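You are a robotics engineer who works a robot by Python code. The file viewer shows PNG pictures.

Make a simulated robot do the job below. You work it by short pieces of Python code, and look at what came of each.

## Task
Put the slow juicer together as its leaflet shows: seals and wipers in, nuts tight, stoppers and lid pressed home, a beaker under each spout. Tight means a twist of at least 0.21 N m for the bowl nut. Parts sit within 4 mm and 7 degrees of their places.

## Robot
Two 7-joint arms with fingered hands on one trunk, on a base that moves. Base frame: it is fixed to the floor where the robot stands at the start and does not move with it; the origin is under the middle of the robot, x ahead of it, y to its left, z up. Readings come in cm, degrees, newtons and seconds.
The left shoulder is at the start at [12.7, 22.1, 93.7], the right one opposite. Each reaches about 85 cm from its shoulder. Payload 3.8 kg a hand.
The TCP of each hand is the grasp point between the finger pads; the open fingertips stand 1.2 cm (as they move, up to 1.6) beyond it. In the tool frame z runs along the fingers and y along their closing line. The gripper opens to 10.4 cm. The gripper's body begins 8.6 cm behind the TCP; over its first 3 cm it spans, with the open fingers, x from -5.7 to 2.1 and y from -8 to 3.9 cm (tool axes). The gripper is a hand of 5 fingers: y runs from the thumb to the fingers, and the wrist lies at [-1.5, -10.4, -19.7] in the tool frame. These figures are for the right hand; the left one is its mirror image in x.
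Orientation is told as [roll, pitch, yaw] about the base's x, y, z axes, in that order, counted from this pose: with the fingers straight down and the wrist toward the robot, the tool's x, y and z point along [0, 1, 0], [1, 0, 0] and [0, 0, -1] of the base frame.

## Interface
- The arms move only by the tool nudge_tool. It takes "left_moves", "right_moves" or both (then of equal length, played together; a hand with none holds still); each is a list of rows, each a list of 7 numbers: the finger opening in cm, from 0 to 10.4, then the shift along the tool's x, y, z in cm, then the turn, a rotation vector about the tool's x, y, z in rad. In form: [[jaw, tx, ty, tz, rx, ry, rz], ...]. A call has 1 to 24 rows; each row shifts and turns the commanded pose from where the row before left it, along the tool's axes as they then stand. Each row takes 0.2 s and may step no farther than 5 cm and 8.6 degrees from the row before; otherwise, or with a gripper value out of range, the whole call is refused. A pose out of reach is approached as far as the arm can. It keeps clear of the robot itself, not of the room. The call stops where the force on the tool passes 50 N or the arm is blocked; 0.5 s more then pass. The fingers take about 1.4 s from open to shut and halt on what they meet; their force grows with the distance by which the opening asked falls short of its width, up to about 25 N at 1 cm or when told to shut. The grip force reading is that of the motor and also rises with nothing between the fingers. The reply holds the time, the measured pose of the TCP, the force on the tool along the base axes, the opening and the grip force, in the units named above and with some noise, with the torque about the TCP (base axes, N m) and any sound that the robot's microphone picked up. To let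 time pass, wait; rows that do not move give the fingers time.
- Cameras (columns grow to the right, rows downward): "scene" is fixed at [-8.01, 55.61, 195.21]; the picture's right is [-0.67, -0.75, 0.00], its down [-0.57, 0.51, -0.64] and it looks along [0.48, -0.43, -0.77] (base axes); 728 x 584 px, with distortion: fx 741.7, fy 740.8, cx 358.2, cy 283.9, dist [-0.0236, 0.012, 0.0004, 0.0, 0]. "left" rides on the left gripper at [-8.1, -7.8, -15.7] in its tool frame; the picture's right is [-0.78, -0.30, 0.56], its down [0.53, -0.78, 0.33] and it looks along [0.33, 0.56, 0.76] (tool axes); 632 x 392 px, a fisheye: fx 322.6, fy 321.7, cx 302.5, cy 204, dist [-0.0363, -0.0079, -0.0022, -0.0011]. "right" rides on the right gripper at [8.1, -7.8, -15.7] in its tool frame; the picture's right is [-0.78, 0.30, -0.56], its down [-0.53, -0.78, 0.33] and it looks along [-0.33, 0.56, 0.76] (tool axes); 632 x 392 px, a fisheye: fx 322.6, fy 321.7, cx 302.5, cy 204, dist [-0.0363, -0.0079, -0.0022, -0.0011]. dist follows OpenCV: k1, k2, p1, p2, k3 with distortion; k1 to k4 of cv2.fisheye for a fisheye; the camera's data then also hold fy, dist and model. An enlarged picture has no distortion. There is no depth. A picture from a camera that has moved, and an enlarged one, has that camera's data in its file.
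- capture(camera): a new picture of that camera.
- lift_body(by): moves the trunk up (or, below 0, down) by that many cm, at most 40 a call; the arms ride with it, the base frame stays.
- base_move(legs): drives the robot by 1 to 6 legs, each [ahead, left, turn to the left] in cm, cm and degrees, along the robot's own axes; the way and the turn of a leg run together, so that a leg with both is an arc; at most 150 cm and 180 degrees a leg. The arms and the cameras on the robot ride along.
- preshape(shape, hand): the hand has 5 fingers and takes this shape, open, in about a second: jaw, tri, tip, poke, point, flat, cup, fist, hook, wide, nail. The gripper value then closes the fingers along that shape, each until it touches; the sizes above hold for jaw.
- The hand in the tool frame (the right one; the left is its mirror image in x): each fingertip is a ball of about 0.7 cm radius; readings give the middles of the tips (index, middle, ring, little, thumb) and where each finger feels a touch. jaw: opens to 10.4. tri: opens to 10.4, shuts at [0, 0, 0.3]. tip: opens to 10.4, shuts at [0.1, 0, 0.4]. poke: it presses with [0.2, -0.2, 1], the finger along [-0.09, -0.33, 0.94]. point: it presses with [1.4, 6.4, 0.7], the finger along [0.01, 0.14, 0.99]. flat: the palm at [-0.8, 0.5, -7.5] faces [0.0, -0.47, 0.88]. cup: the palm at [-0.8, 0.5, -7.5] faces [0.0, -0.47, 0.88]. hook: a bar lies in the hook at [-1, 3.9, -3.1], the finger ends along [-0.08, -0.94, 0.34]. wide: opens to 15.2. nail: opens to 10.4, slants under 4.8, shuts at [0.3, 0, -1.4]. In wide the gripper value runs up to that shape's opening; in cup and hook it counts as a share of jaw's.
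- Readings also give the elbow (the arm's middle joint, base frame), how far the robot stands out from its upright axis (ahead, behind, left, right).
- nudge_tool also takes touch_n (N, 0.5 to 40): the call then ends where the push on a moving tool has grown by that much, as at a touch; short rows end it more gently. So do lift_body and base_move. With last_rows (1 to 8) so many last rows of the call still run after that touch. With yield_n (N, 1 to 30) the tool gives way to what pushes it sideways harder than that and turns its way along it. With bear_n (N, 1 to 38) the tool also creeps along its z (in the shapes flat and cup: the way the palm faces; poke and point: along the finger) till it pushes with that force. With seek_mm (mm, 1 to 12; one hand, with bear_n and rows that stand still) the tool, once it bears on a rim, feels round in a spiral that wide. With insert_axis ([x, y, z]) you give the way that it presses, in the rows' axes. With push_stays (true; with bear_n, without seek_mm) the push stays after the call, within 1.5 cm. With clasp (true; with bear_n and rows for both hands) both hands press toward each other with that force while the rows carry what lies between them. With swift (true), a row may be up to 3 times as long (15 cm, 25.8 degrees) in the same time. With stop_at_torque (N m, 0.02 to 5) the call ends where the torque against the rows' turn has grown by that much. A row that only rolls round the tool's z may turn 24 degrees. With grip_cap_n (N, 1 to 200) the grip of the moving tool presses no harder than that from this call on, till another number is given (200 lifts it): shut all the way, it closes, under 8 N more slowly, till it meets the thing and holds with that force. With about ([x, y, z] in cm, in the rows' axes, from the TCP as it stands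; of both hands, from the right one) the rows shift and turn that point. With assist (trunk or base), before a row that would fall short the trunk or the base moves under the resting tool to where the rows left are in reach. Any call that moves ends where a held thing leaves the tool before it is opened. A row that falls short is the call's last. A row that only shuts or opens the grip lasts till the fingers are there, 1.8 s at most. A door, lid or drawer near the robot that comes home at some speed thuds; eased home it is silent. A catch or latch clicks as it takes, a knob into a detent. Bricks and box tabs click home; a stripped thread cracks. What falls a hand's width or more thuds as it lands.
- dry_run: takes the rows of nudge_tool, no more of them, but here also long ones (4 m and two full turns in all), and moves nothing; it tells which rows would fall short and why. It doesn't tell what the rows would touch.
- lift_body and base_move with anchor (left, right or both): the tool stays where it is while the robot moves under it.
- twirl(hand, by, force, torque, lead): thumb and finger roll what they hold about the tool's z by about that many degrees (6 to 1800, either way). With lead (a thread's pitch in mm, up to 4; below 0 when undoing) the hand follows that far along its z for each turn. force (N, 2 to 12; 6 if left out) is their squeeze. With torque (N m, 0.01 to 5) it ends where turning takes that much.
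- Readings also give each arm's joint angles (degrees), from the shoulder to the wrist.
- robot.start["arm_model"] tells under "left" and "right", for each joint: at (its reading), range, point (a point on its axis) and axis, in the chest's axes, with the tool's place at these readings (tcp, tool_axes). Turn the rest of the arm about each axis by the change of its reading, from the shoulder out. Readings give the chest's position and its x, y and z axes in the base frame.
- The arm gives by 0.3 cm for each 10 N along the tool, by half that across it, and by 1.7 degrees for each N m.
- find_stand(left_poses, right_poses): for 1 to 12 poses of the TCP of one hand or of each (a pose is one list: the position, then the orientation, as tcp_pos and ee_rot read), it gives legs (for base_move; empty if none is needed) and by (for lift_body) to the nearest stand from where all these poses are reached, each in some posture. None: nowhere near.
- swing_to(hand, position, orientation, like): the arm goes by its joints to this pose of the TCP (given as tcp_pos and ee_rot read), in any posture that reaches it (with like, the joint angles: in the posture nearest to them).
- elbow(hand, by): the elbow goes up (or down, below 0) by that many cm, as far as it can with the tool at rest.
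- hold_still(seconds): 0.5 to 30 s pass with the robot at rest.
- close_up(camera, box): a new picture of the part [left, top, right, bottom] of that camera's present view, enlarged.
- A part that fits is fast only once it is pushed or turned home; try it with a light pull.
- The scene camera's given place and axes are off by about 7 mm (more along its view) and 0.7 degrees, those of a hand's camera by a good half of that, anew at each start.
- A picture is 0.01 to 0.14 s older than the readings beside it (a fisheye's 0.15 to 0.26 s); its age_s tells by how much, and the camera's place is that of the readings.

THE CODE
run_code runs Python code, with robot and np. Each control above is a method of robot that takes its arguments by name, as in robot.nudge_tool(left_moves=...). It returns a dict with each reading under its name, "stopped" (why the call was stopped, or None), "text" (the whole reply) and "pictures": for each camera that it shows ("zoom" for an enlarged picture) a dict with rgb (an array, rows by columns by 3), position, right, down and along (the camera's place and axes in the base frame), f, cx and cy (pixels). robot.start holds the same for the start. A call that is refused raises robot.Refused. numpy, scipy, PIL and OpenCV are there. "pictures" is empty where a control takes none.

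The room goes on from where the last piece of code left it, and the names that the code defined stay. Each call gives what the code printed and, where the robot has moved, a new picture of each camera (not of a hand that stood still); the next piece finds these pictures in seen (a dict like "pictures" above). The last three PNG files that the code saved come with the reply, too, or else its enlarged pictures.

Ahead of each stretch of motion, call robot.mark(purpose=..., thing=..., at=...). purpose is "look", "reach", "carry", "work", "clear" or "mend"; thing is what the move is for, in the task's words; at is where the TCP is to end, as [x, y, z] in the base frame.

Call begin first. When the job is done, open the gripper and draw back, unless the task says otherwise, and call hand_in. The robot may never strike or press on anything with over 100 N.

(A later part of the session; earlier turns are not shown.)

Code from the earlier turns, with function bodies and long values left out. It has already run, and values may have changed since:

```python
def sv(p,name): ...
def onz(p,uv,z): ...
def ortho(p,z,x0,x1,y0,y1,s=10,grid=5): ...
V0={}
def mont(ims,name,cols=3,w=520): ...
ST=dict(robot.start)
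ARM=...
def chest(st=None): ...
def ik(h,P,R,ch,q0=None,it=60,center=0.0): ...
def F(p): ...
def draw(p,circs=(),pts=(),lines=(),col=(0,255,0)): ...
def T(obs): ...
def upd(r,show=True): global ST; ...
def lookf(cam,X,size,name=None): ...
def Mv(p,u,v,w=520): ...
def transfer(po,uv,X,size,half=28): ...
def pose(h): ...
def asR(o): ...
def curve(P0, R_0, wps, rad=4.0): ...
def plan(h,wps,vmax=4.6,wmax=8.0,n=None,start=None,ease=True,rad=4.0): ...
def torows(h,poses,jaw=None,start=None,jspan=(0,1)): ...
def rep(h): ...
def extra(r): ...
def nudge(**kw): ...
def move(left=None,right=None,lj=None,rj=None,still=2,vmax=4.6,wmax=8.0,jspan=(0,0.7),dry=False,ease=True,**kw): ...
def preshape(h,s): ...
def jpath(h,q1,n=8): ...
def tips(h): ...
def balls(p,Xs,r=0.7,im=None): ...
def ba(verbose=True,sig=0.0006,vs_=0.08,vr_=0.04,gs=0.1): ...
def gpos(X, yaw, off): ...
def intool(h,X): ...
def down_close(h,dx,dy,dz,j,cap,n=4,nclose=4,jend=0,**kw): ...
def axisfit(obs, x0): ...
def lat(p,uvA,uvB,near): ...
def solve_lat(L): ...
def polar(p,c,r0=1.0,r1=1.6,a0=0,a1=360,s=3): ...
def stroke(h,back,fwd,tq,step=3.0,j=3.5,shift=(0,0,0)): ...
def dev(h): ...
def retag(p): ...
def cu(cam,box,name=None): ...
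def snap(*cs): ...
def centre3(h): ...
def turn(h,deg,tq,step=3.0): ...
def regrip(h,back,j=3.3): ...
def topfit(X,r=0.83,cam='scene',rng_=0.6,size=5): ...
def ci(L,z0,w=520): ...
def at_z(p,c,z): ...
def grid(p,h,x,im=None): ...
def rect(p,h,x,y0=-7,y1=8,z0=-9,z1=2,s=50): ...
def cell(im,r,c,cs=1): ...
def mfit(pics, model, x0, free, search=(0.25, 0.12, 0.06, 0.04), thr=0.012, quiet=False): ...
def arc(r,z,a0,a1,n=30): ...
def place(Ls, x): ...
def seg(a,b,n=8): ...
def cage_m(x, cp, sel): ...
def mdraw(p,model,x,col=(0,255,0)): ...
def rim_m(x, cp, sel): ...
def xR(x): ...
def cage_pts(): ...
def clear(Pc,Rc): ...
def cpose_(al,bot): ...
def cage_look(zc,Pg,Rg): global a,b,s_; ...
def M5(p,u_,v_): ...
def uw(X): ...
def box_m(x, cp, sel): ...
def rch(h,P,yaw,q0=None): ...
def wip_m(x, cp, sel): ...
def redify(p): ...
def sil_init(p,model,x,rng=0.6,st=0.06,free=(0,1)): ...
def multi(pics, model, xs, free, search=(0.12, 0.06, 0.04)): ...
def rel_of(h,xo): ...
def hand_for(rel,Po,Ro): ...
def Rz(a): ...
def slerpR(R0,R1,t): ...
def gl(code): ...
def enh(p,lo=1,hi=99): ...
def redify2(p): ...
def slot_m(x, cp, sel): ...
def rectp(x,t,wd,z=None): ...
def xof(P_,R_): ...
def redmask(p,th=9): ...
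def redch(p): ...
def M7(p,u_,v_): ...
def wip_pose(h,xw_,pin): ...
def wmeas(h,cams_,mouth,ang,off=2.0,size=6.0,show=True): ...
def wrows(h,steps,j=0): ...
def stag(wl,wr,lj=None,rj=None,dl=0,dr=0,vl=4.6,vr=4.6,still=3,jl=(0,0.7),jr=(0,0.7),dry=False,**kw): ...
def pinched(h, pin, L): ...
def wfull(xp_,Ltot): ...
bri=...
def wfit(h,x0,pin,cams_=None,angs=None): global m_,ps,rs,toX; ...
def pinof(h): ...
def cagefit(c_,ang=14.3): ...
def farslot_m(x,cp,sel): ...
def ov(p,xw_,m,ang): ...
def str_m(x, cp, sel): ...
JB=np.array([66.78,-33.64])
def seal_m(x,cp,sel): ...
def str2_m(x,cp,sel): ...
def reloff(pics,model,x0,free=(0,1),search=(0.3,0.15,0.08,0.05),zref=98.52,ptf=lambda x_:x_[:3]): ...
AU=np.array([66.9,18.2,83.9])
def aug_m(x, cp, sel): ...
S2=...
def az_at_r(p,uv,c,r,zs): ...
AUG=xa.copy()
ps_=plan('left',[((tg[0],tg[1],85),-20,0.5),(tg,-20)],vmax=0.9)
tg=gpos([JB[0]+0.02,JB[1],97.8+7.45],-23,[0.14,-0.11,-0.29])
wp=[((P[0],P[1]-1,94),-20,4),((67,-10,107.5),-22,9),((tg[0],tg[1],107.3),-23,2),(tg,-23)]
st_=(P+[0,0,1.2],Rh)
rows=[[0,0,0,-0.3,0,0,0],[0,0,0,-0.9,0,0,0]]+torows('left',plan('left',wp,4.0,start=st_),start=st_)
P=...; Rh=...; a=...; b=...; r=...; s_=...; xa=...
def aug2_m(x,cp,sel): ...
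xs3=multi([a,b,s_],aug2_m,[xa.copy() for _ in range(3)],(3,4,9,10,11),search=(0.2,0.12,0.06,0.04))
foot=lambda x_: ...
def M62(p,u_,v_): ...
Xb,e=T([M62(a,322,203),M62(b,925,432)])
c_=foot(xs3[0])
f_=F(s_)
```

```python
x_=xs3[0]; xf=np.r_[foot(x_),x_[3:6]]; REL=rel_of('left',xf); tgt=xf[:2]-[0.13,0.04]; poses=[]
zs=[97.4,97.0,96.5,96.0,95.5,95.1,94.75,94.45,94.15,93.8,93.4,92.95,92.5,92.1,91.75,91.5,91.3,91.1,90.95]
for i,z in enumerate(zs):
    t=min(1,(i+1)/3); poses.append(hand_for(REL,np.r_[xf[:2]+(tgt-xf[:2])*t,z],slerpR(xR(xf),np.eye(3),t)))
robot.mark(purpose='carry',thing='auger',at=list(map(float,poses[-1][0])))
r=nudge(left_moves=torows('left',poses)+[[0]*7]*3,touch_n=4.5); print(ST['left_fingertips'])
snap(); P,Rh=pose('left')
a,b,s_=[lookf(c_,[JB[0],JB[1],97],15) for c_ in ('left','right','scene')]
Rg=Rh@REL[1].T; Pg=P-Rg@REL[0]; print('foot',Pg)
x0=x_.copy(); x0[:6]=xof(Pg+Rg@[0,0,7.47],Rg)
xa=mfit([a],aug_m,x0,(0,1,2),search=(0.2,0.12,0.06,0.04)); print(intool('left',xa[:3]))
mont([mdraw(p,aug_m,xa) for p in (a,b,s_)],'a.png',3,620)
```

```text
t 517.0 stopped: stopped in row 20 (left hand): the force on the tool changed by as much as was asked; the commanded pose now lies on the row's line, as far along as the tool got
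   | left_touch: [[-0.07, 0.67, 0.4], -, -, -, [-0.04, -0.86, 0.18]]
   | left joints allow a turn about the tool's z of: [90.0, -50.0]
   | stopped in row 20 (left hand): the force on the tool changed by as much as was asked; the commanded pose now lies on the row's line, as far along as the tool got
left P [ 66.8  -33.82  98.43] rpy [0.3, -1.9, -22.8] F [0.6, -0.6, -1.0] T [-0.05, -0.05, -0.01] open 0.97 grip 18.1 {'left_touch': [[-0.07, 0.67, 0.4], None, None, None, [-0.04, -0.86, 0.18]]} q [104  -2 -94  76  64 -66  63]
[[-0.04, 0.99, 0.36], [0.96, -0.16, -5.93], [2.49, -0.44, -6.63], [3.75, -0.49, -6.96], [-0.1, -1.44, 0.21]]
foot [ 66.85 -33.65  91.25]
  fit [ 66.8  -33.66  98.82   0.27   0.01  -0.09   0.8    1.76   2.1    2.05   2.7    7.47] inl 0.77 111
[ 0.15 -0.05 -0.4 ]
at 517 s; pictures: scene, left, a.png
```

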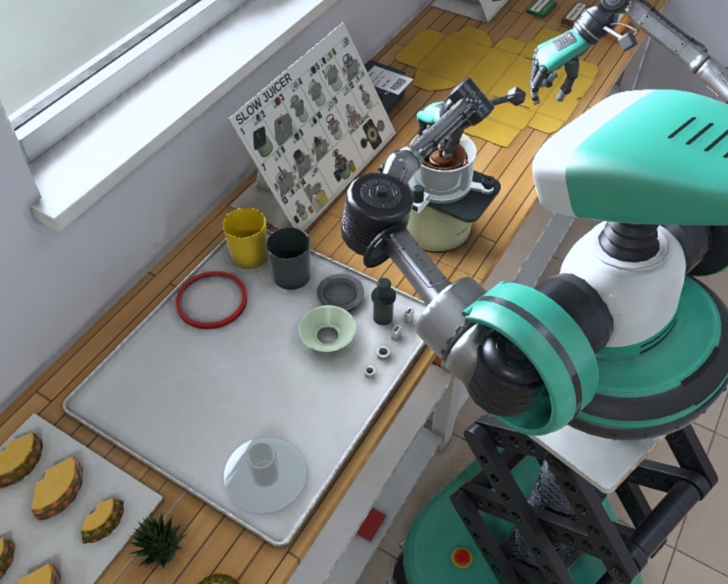

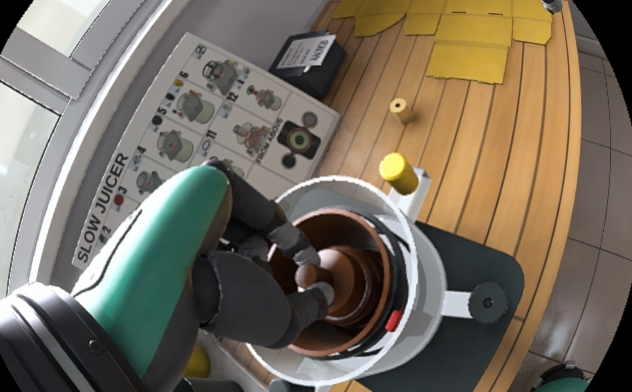

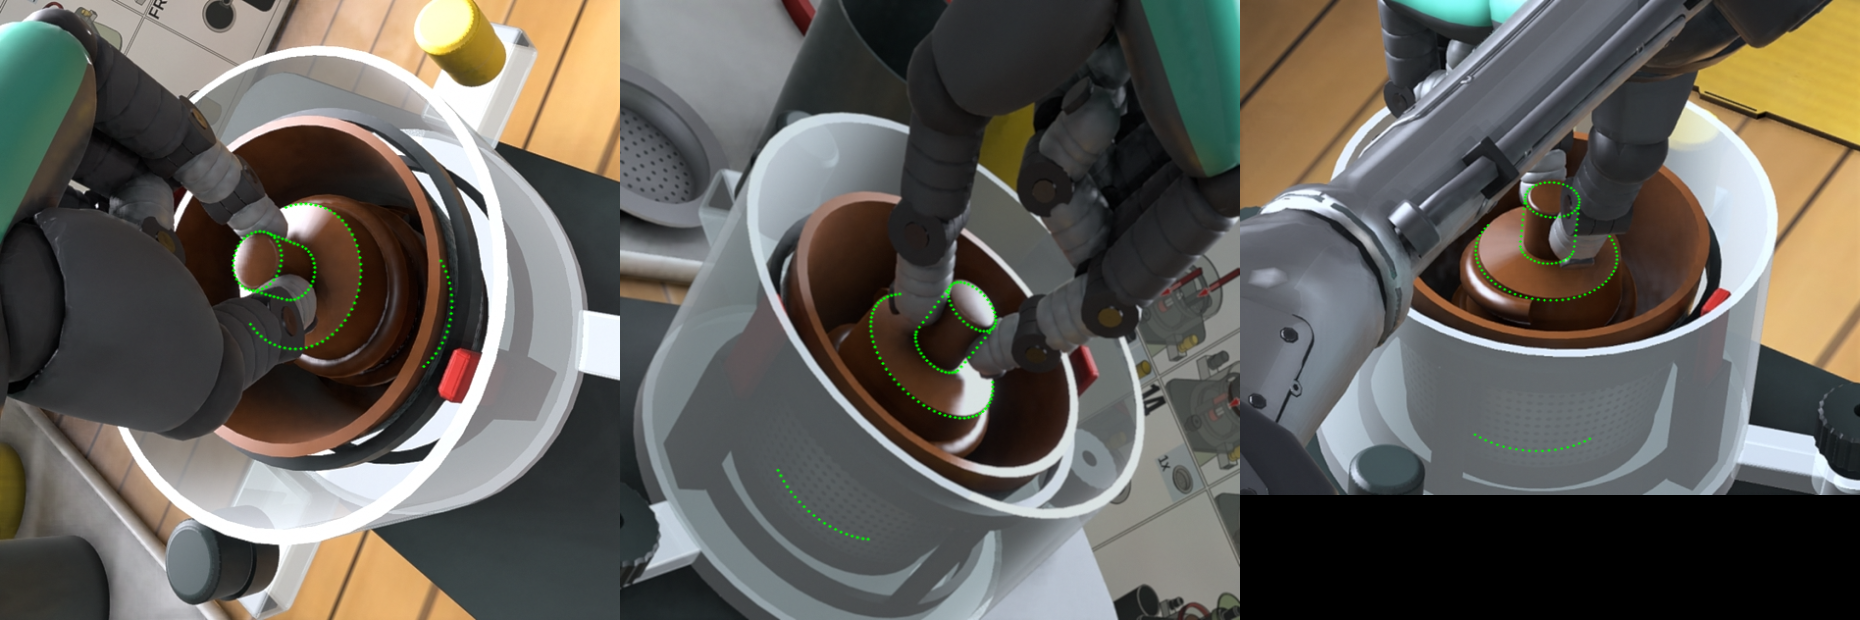

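```python
sr=lookf('scene',[82.5,15.1,77],26); sr2=lookf('scene',[82.5,15.1,77],17)
def ring_m(x,cp,sel):
    # top centre X,Y,Z,rx,ry,0,Ro,Ri,H,hf
    if sel is None: sel=np.degrees(np.arctan2(cp[1]-x[1],cp[0]-x[0]))
    a_=sel; L=[arc(x[6],0,a_+100,a_+260,40),arc(x[7],0,a_-80,a_+80,40),arc(x[6],-x[8],a_-75,a_+75,40)]
    if x[9]>0: L.append(arc(x[7],0,a_+110,a_+250,30)); L.append(arc(x[6],0,a_-70,a_+70,30))
    return place(L,x),sel
xg=mfit([sr2,S2['ring']],ring_m,[82.5,15.1,77.55,0,0,0,7.14,6.28,1.1,1],(0,1,2,6,7,8),search=(0.3,0.15,0.08,0.05))
o_=ortho(F(sr),77.0,70,98,0,30,s=22,grid=5)
mont([o_,mdraw(sr2,ring_m,xg),mdraw(S2['ring'],ring_m,xg),V0[('ring','right')]],'a.png',2,700)
```

```text
fit [82.41 15.22 77.67  0.    0.    0.    7.14  6.29  1.08  1.  ] inl 0.97 333
at 517 s; pictures: a.png
```

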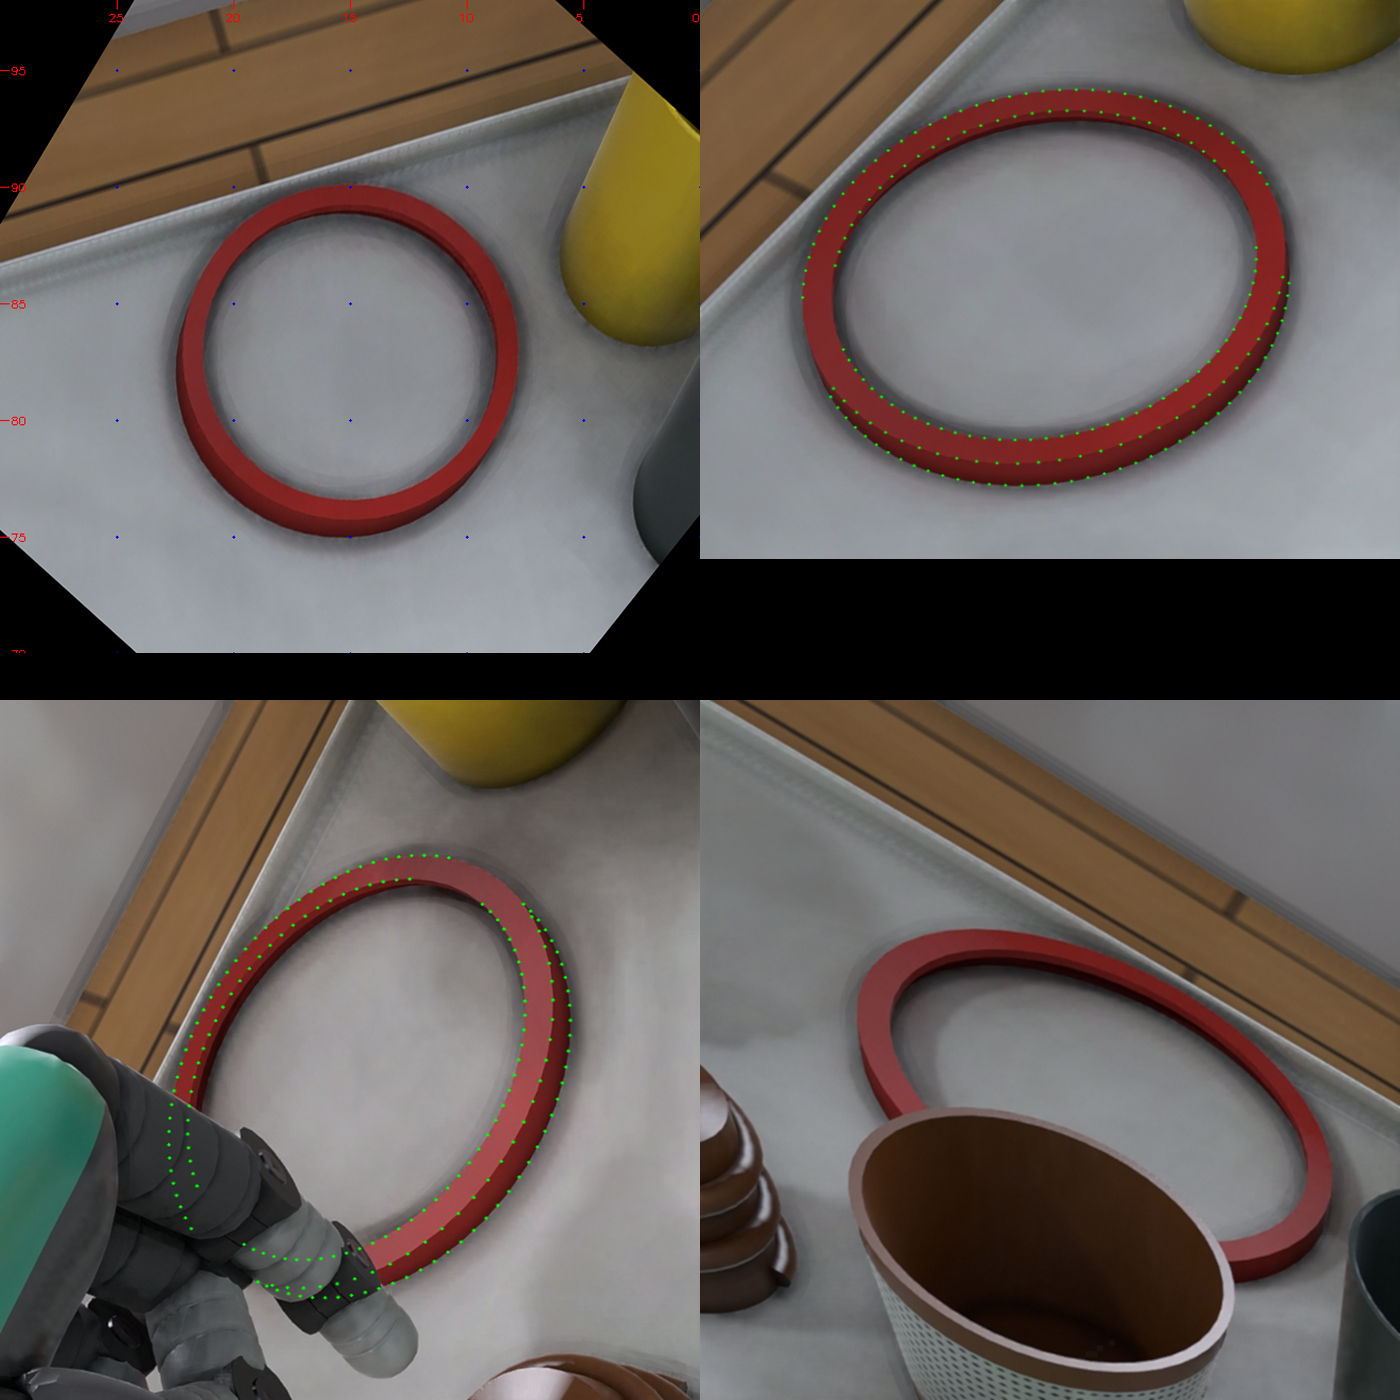

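```python
RING=xg.copy()
P,_=pose('left'); tg=gpos([82.41,15.22,80.5],-46,[0.35,0,0])
wp=[((P[0],P[1],104),-23,3),((73,-10,101),-35,8),((tg[0]-1,tg[1],90),-46,4),(tg,-46)]
r=move(left=wp+[((tg[0],tg[1],76.3),-46)],dry=True)
robot.mark(purpose='clear',thing='auger',at=[P[0],P[1],104])
r=nudge(left_moves=[[3.0,0,0,0,0,0,0]]*2)
robot.mark(purpose='reach',thing='ring seal',at=list(map(float,tg)))
r=move(left=wp,lj=9.0,jspan=(0.15,0.8),still=1)
preshape('left','wide')
snap()
a=lookf('left',[82.4,15.2,77],24); s_=lookf('scene',[82.4,15.2,79],26); b=lookf('right',[JB[0],JB[1],96],17); s2=lookf('scene',[JB[0],JB[1],95],17)
xg=mfit([a],ring_m,RING,(0,1,2),search=(0.3,0.15,0.08,0.05)); print(intool('left',xg[:3]))
mont([mdraw(a,ring_m,xg),s_,b,s2],'a.png',2,700)
```

```text
19 rows; left hand would fall short: row 16, 17 (row 16: the arm is stretched; short by 1.1 cm and 0.0 degrees; the last pose is in reach with the trunk moved by -10.0 cm; with assist the robot looks for a place from which the rows are in reach)
left fingertips at the last pose, as now bent (base frame): [[82.8, 14.3, 76.0], [82.6, 15.8, 82.3], [83.6, 17.1, 83.0], [84.4, 18.0, 83.4], [81.1, 16.0, 76.1]]
t 518.7 stopped: None
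   | left_mean force: [0.16, -0.45, -0.11]
   | right_mean force: [-0.04, -0.05, -0.05]
   | left joints allow a turn about the tool's z of: [90.0, -50.0]
left P [ 66.75 -33.77  98.39] rpy [0.3, -1.9, -22.8] F [-1.3, 0.1, 0.6] T [0.0, -0.02, 0.01] open 3.18 grip 0.2 {} q [104  -2 -94  76  64 -66  63]
t 522.4 stopped: None
   | left joints allow a turn about the tool's z of: [0.0, -120.0]
left P [82.1  14.96 80.61] rpy [-0.2, -0.3, -45.7] F [-0.7, 0.3, 0.2] T [0.0, -0.06, 0.0] open 8.9 grip 0.0 {} q [ 79  25 -73  18 111 -58 -67]
t 523.3 stopped: None
15.01 [[-0.64, 8.17, -1.37], [1.06, 7.98, -1.08], [2.85, 7.76, -1.42], [4.67, 7.02, -3.0], [0.06, -8.29, -1.4]]
  fit [82.5  15.1  77.65  0.    0.    0.    7.14  6.29  1.08  1.  ] inl 0.78 132
[0.35 0.16 3.  ]
at 523 s; pictures: scene, left, a.png
```

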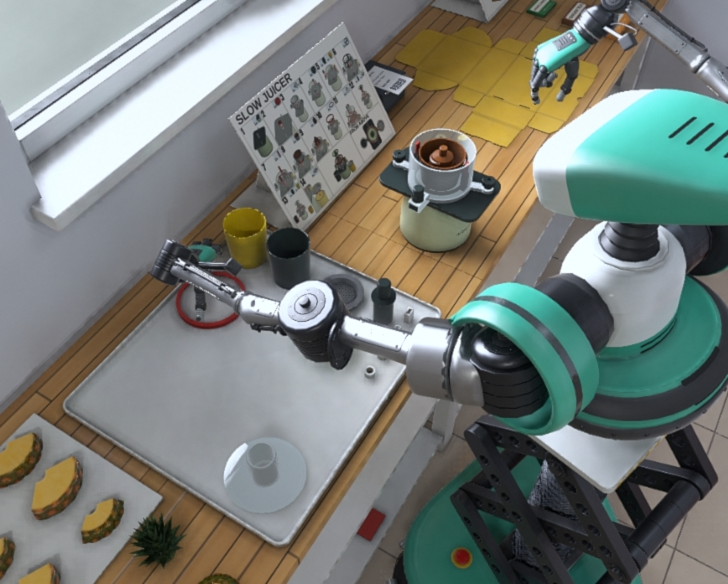

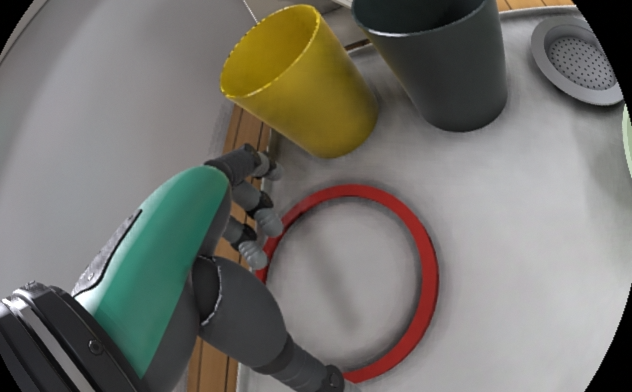

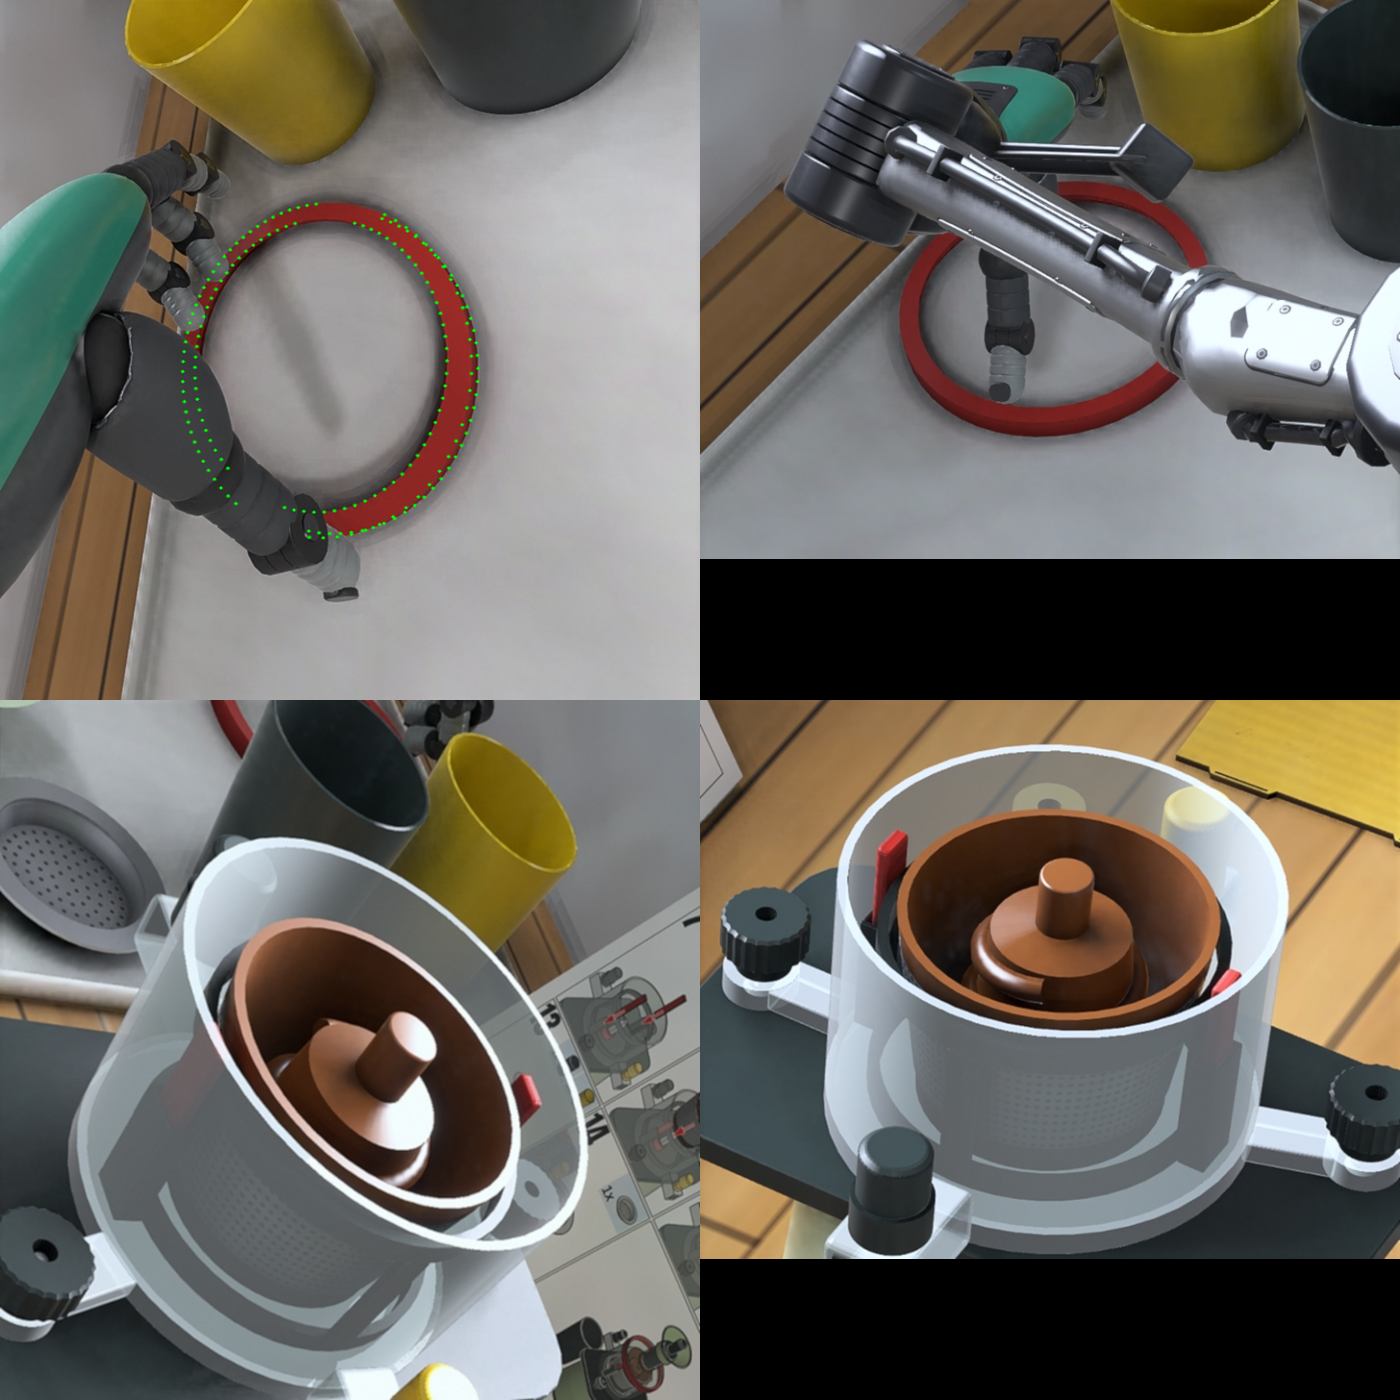

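```python
print(ARM['left']['rng']); print(chest())
cp0,cR0=chest()
def tryp(h,P,yaw,ch_,seeds):
    best=None
    for q in seeds:
        s=ik(h,np.array(P,float),asR(yaw),ch_,np.array(q,float),center=1)
        k=(s[1]<0.1,s[2] if s[1]<0.1 else -s[1])
        if best is None or k>best[0]: best=(k,s)
    return best[1]
LS=[[79,25,-73,18,111,-58,-67],[104,-2,-94,76,64,-66,63],[45,100,-61,128,92,-30,-15],[87,62,-91,96,80,-43,7]]
RS=[[59,81,-35,88,114,-84,-53],[72,49,-52,102,58,-74,27],[66,25,-84,123,25,-94,82]]
tests=[('left',[82.2,14.9,76.3],-46),('left',[66.8,-33.6,101],-46),('left',[43.3,29,83],-20),('left',[43.3,29,83],20),('left',[66.8,-33.6,108],-30),('left',[59.1,3.9,80],-20),('left',[66.8,-33.6,113],-30),('right',[55.9,-7.7,86.5],20),('right',[66.8,-33.6,122],20),('right',[66.8,-33.6,112],20)]
for dz in (0,-4,-7):
    print('dz',dz,[ (round(s[1],1),round(s[2])) for s in [tryp(h,P_,y_,(cp0+[0,0,dz],cR0),LS if h=='left' else RS) for h,P_,y_ in tests]])
sl=lookf('scene',[43.3,29,79],20); sv(sl['rgb'],'a.png')
```

```text
[[ -66.  170.]
 [ -23.  147.]
 [-147.  147.]
 [   2.  144.]
 [-164.  164.]
 [-115.  115.]
 [-172.  172.]]
(array([ 14.01, -15.04, 116.48]), array([[ 0.99,  0.  ,  0.13],
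       [-0.  ,  1.  , -0.  ],
       [-0.13,  0.  ,  0.99]]))
dz 0 [(np.float64(1.5), 17), (np.float64(0.0), 25), (np.float64(0.0), 19), (np.float64(0.0), 6), (np.float64(0.0), 21), (np.float64(0.0), 23), (np.float64(0.0), 19), (np.float64(0.0), 30), (np.float64(0.0), 20), (np.float64(0.0), 27)]
dz -4 [(np.float64(0.1), 12), (np.float64(0.0), 24), (np.float64(0.0), 16), (np.float64(0.0), 3), (np.float64(0.0), 20), (np.float64(0.0), 19), (np.float64(0.0), 17), (np.float64(0.0), 28), (np.float64(0.0), 18), (np.float64(0.0), 24)]
dz -7 [(np.float64(0.0), 25), (np.float64(0.0), 23), (np.float64(0.0), 14), (np.float64(0.0), 1), (np.float64(0.0), 18), (np.float64(0.0), 17), (np.float64(0.0), 15), (np.float64(0.0), 25), (np.float64(0.0), 16), (np.float64(0.0), 22)]
at 523 s; pictures: a.png
```

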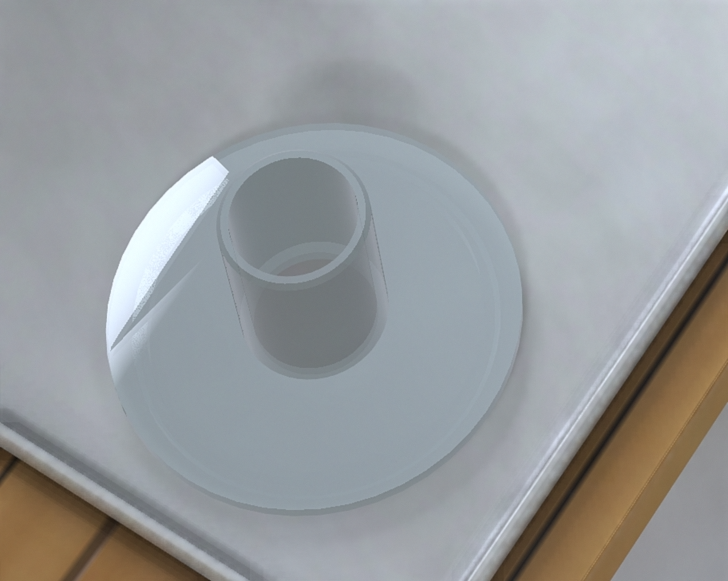

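```python
robot.mark(purpose='reach',thing='ring seal',at=[82.2,14.9,77.6])
r=upd(robot.lift_body(by=-3.0)); rep('left'); rep('right'); print(chest())
snap()
a=lookf('left',[82.4,15.2,77],24)
xg=mfit([a],ring_m,xg,(0,1,2),search=(0.4,0.3,0.15,0.08,0.05)); print(intool('left',xg[:3]),ST['left_fingertips'])
print(robot.dry_run(left_moves=[[15.2,0,0,1.6,0,0,0]])['text'])
sv(mdraw(a,ring_m,xg),'a.png')
```

```text
t 524.4 stopped: None
left P [82.08 15.18 77.72] rpy [0.0, -0.3, -45.9] F [0.0, 0.6, 0.0] T [0.0, 0.02, 0.02] open 15.19 grip 0.0 {} q [ 69  25 -29  32  69 -66 -60]
right P [ 59.81 -56.87 100.2 ] rpy [-0.2, 0.0, 59.7] F [0.4, -0.5, 0.4] T [0.03, -0.02, 0.0] open 3.46 grip 0.0 {} q [ 42  77 -11  91 109 -89 -51]
(array([ 15.01, -15.23, 113.2 ]), array([[ 0.99,  0.  ,  0.16],
       [-0.  ,  1.  , -0.  ],
       [-0.16,  0.  ,  0.99]]))
  fit [82.18 15.22 77.72  0.    0.    0.    7.14  6.29  1.08  1.  ] inl 0.84 116
[0.1  0.04 0.  ] [[-0.59, 8.36, -1.4], [1.07, 8.38, -1.42], [2.8, 8.41, -1.7], [4.57, 7.75, -3.8], [0.02, -8.32, -1.53]]
every row is in reach
left fingertips at the last pose, as now bent (base frame): [[87.5, 8.6, 77.4], [88.8, 9.8, 77.4], [90.0, 10.9, 77.7], [90.9, 12.6, 79.8], [76.4, 21.0, 77.4]]
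at 524 s; pictures: scene, right, left, a.png
```

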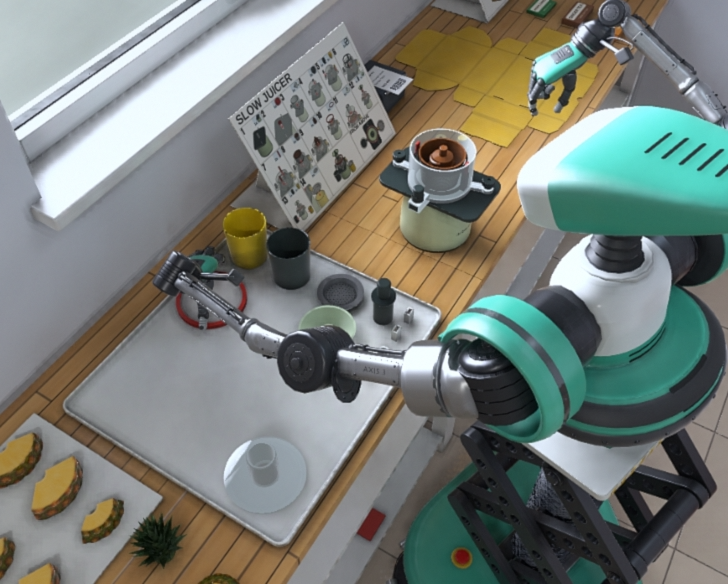

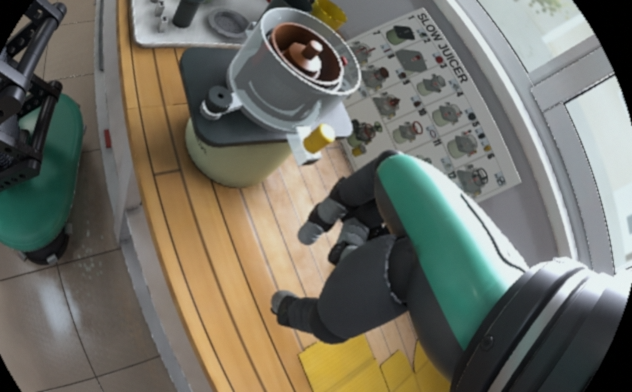

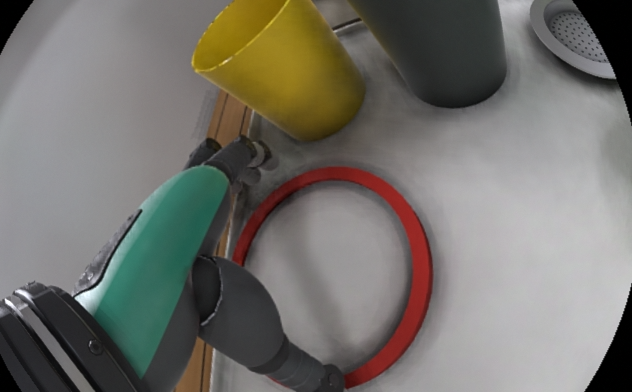

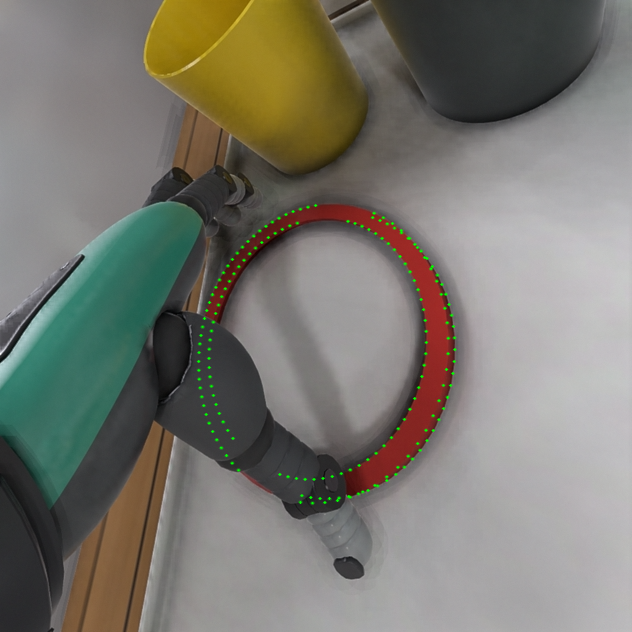

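```python
robot.mark(purpose='reach',thing='ring seal',at=[82.0,15.05,76.25])
rows=[[15.2,-0.12,0.0,0.45,-0.012,0,0],[15.2,-0.06,0.0,0.55,-0.008,0,0],[15.2,0,0,0.32,0,0,0],[15.2,0,0,0.15,0,0,0],[15.2,0,0,0,0,0,0]]
r=nudge(left_moves=rows,touch_n=3)
if not r['stopped']:
    r=nudge(left_moves=[[12.5,0,0,0,0,0,0]]*5,grip_cap_n=10); print(ST['left_fingertips'])
snap('left','scene')
a=lookf('left',[82.4,15.2,77],24)
xg=mfit([a],ring_m,xg,(0,1,2),search=(0.4,0.3,0.15,0.08,0.05)); print(intool('left',xg[:3]))
mont([mdraw(a,ring_m,xg),lookf('scene',[82.4,15.2,78],22)],'a.png',2,700)
```

```text
t 525.6 stopped: None
   | left_touch: [-, -, -, -, [0.1, -7.19, -1.52]]
   | left joints allow a turn about the tool's z of: [0.0, -120.0]
left P [82.06 14.9  76.22] rpy [-0.1, -0.9, -45.8] F [0.0, 0.5, 1.5] T [0.1, 0.08, 0.02] open 15.19 grip 0.0 {'left_touch': [None, None, None, None, [0.1, -7.19, -1.52]]} q [ 68  24 -29  31  70 -65 -62]
t 527.2 stopped: None
   | left_mean force: [-0.47, 0.57, 3.83]
   | left_touch: [[-0.6, 7.03, -1.01], -, [2.59, 6.89, -1.08], -, [0.05, -7.12, -1.3]]
   | right_mean force: [-0.1, -0.02, -0.03]
   | left joints allow a turn about the tool's z of: [0.0, -120.0]
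left P [82.14 15.02 76.26] rpy [0.0, -0.7, -45.7] F [-1.0, 0.2, 5.1] T [0.23, 0.19, -0.02] open 14.43 grip 4.8 {'left_touch': [[-0.6, 7.03, -1.01], None, [2.59, 6.89, -1.08], None, [0.05, -7.12, -1.3]]} q [ 68  24 -29  31  70 -65 -62]
[[-0.61, 7.66, -0.9], [1.07, 7.81, -0.94], [2.83, 7.4, -0.83], [4.3, 6.89, -2.88], [0.04, -8.08, -1.16]]
  fit [82.53 15.35 77.56  0.    0.    0.    7.14  6.29  1.08  1.  ] inl 0.68 130
[ 0.51  0.05 -1.3 ]
at 527 s; pictures: scene, left, a.png
```

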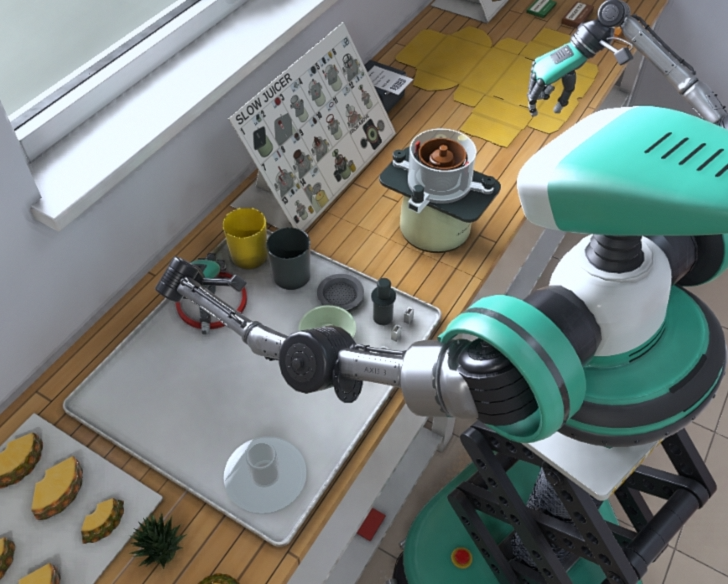

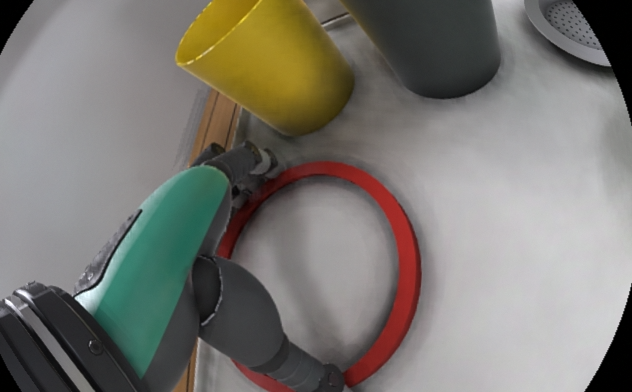

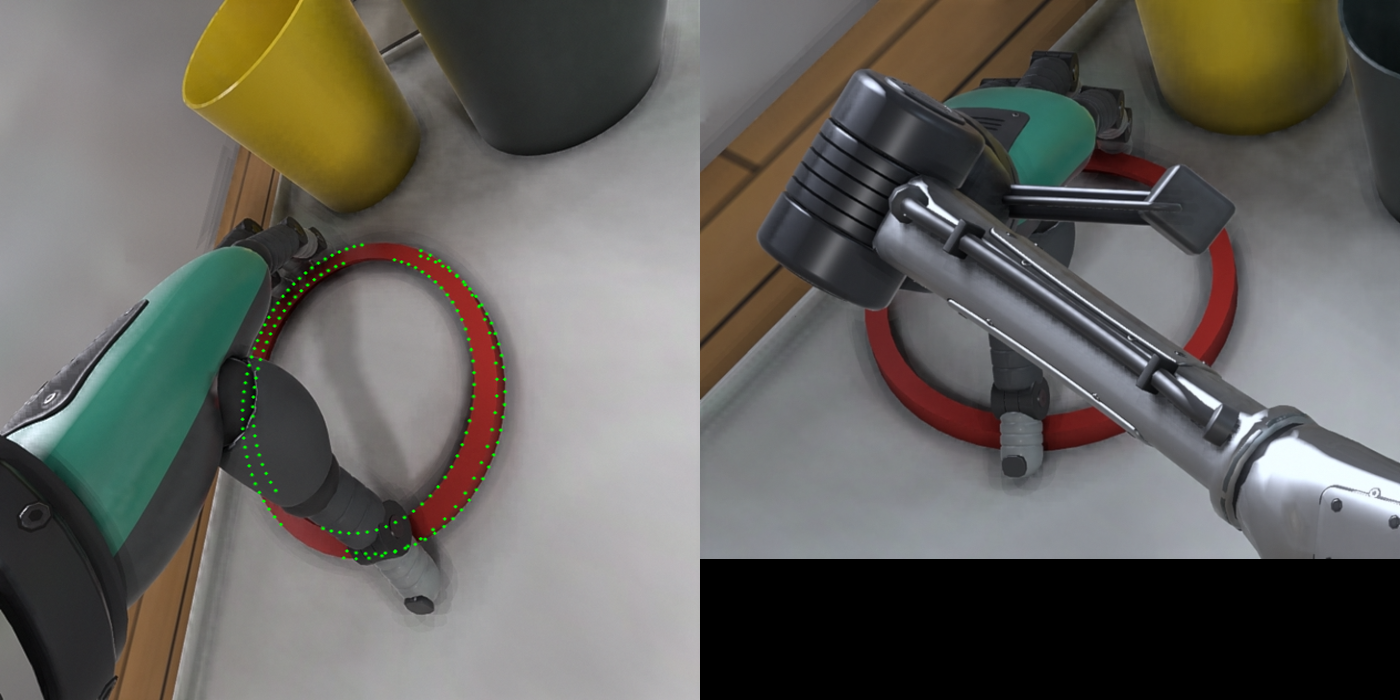

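```python
robot.mark(purpose='carry',thing='ring seal',at=[82.1,15.0,78.7])
r=nudge(left_moves=[[12.5,0,0,-0.4,0,0,0],[12.5,0,0,-0.9,0,0,0],[12.5,0,0,-1.1,0,0,0]]+[[12.5,0,0,0,0,0,0]]*4); print(ST['left_fingertips'])
snap('left','scene'); P,Rh=pose('left')
a=lookf('left',P+[0,0,1],24); s_=lookf('scene',P+[0,0,1],22)
x0=xg.copy(); x0[:3]=P+Rh@[0.5,0.05,-1.3]
xg=mfit([a],ring_m,x0,(0,1,2,3,4),search=(0.4,0.3,0.15,0.08,0.05)); print(intool('left',xg[:3]))
mont([mdraw(a,ring_m,xg),mdraw(s_,ring_m,xg)],'a.png',2,700)
```

```text
t 528.5 stopped: stopped in row 5 (left hand): the held thing left the tool; the commanded pose is now the measured one
   | left_mean force: [-1.48, 0.1, 1.18]
   | right_mean force: [0.03, -0.9, 0.3]
   | left joints allow a turn about the tool's z of: [0.0, -130.0]
   | stopped in row 5 (left hand): the held thing left the tool; the commanded pose is now the measured one
left P [82.13 14.73 78.33] rpy [-0.1, -1.2, -45.8] F [0.2, -0.8, 0.0] T [0.01, 0.0, -0.02] open 13.4 grip 0.1 {} q [ 67  26 -29  37  70 -67 -58]
[[-0.53, 7.17, -0.49], [1.12, 7.33, -0.51], [2.77, 7.05, -0.54], [4.31, 6.68, -2.57], [0.02, -7.41, -0.68]]
  fit [82.44 15.03 79.5   1.13 -1.3   0.    7.14  6.29  1.08  1.  ] inl 0.42 86
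[ 0.43  0.02 -1.17]
at 529 s; pictures: scene, left, a.png
```

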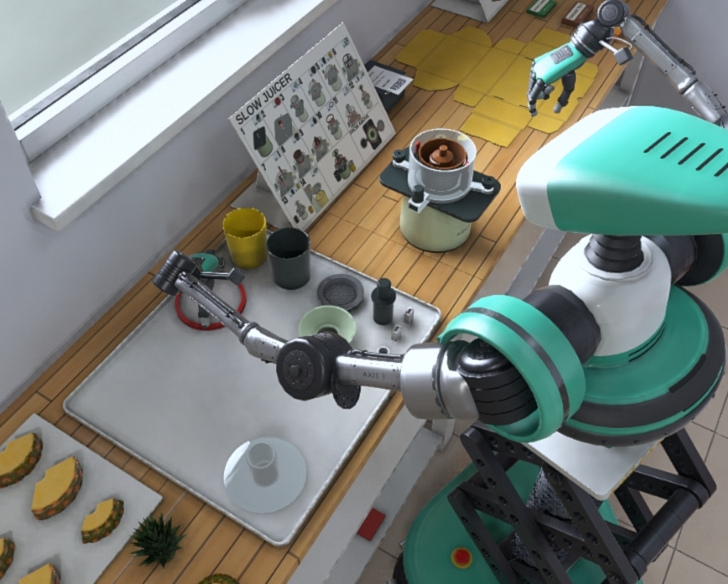

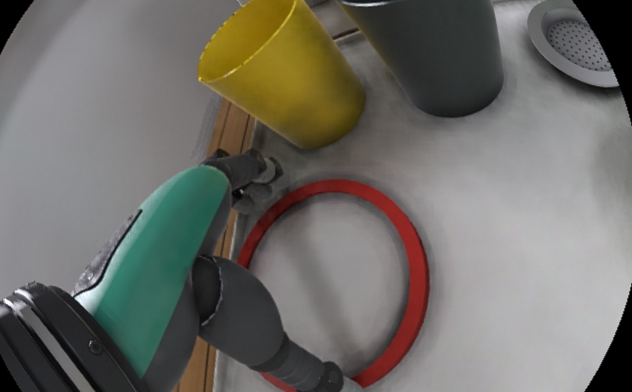

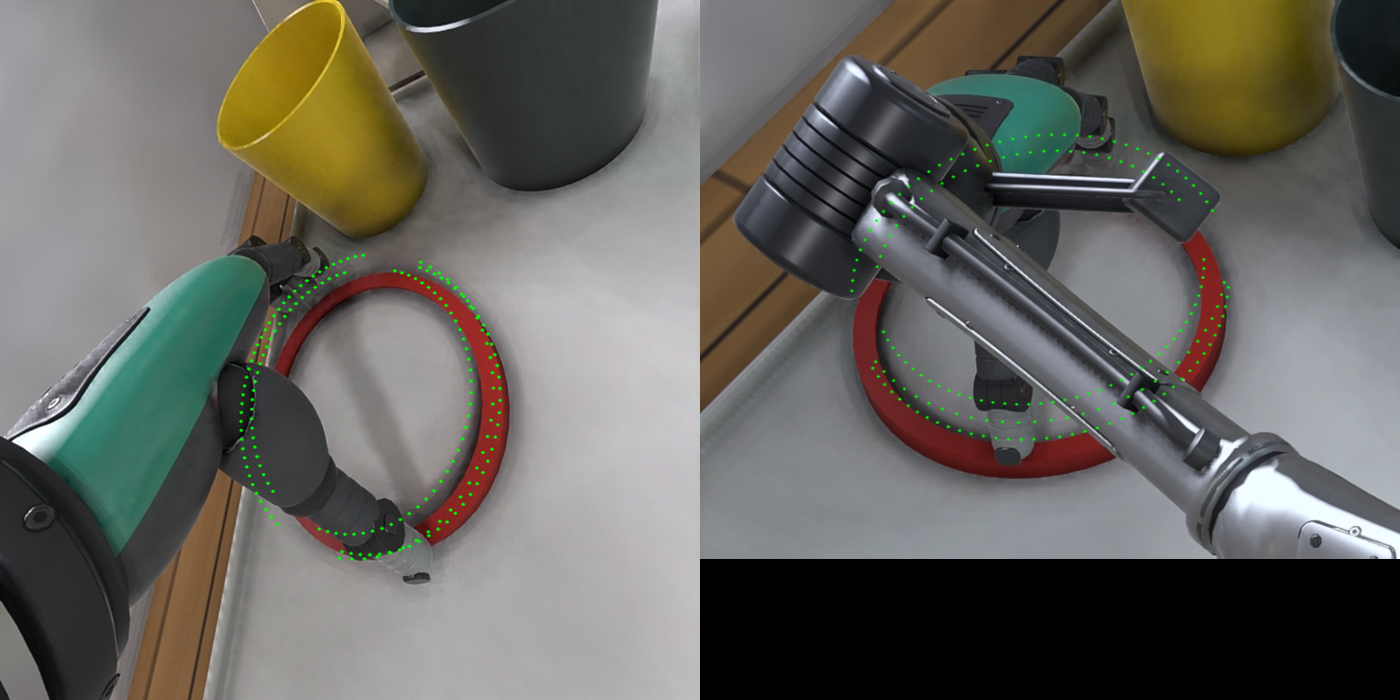

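```python
x0=RING.copy(); x0[:3]=[82.45,15.2,77.6]
x0=sil_init(redify(a),ring_m,x0,0.8,0.08)
xg=mfit([a],ring_m,x0,(0,1,2),search=(0.3,0.15,0.08,0.05)); print(intool('left',xg[:3]))
xg2=mfit([s_],ring_m,xg,(0,1),search=(0.3,0.15,0.08,0.05))
far=xg[:3]+np.array([6.4*np.cos(np.radians(-40)),6.4*np.sin(np.radians(-40)),-0.5])
zf=lookf('left',far,4)
im_=draw(bri(zf,1.8),circs=[[xg[0],xg[1],xg[2],6.29],[xg[0],xg[1],xg[2]-0.3,6.29],[xg[0],xg[1],xg[2]-1.08,6.75]])
mont([mdraw(a,ring_m,xg),im_],'a.png',2,700)
```

```text
fit [82.42 15.38 77.63  0.    0.    0.    7.14  6.29  1.08  1.  ] inl 0.70 131
[ 0.66 -0.28  0.69]
  fit [82.28 15.55 77.63  0.    0.    0.    7.14  6.29  1.08  1.  ] inl 0.76 147
at 529 s; pictures: a.png
```

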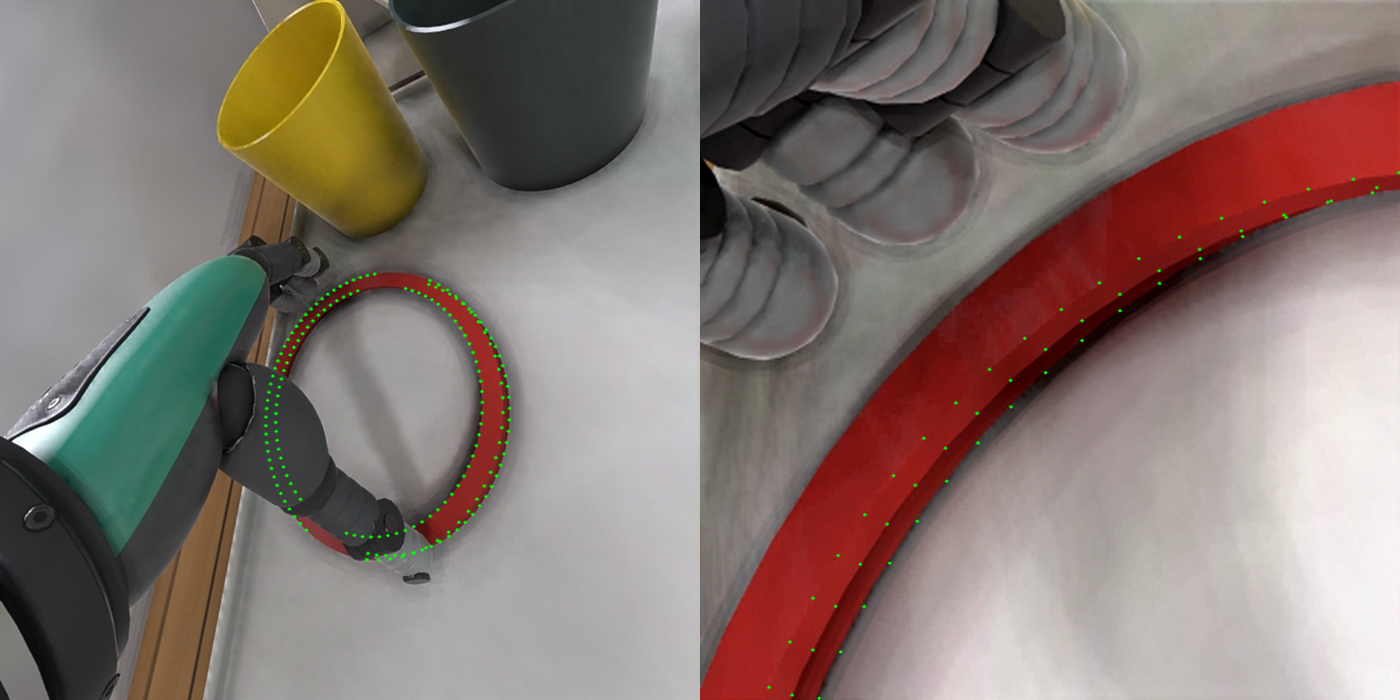

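```python
tg=gpos([82.42,15.38,79.9],-46,[0.25,0,0])
robot.mark(purpose='mend',thing='ring seal',at=[tg[0],tg[1],77.6])
rp=[-0.3,-0.6,-46]
r=move(left=[(tg,rp)],lj=10.4,vmax=1.0,still=0)
preshape('left','tri')
P,Rh=pose('left')
r=nudge(left_moves=[[9.4,0,0,0.3,0,0,0],[8.5,0,0,0.5,0,0,0],[8.5,0,0,0.5,0,0,0],[8.5,0,0,0.45,0,0,0],[8.5,0,0,0.3,0,0,0],[8.5,0,0,0.2,0,0,0],[8.5,0,0,0.15,0,0,0],[8.5,0,0,0,0,0,0],[8.5,0,0,0,0,0,0]],touch_n=2); print(ST['left_fingertips'])
snap('left','scene')
a=lookf('left',[82.4,15.3,77],22)
xg=mfit([a],ring_m,xg,(0,1,2),search=(0.4,0.3,0.15,0.08,0.05)); print(intool('left',xg[:3]))
sv(mdraw(a,ring_m,xg),'a.png')
```

```text
t 529.7 stopped: None
   | left joints allow a turn about the tool's z of: [0.0, -130.0]
left P [82.07 15.41 79.88] rpy [-0.1, -0.6, -45.7] F [0.0, 0.1, 0.4] T [0.01, 0.03, -0.01] open 10.6 grip 2.4 {} q [ 69  27 -29  37  69 -69 -57]
t 530.6 stopped: None
9.8 [[-0.9, 5.8, 0.28], [0.95, 5.96, 0.42], [2.49, -0.69, -5.22], [3.68, -0.89, -5.45], [-0.06, -5.95, 0.22]]
t 533.0 stopped: stopped in row 9 (left hand): the force on the tool changed by as much as was asked; the commanded pose now lies on the row's line, as far along as the tool got
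   | left_mean force: [-0.23, 0.91, 1.61]
   | left_touch: [-, [1.24, 5.09, 1.2], -, -, -]
   | right_mean force: [0.03, -0.03, 0.07]
   | left joints allow a turn about the tool's z of: [0.0, -130.0]
   | stopped in row 9 (left hand): the force on the tool changed by as much as was asked; the commanded pose now lies on the row's line, as far along as the tool got
left P [82.19 15.33 77.58] rpy [-0.1, -0.7, -45.7] F [0.0, 0.5, 1.9] T [-0.04, -0.03, -0.03] open 8.6 grip 0.1 {'left_touch': [None, [1.24, 5.09, 1.2], None, None, None]} q [ 68  25 -28  33  69 -67 -60]
[[-0.9, 5.01, 0.46], [0.91, 5.06, 0.37], [2.5, -0.71, -5.43], [3.55, -0.8, -6.21], [0.03, -5.0, 0.28]]
  fit [82.38 15.5  77.58  0.    0.    0.    7.14  6.29  1.08  1.  ] inl 0.80 133
[0.25 0.01 0.  ]
at 533 s; pictures: scene, left, a.png
```

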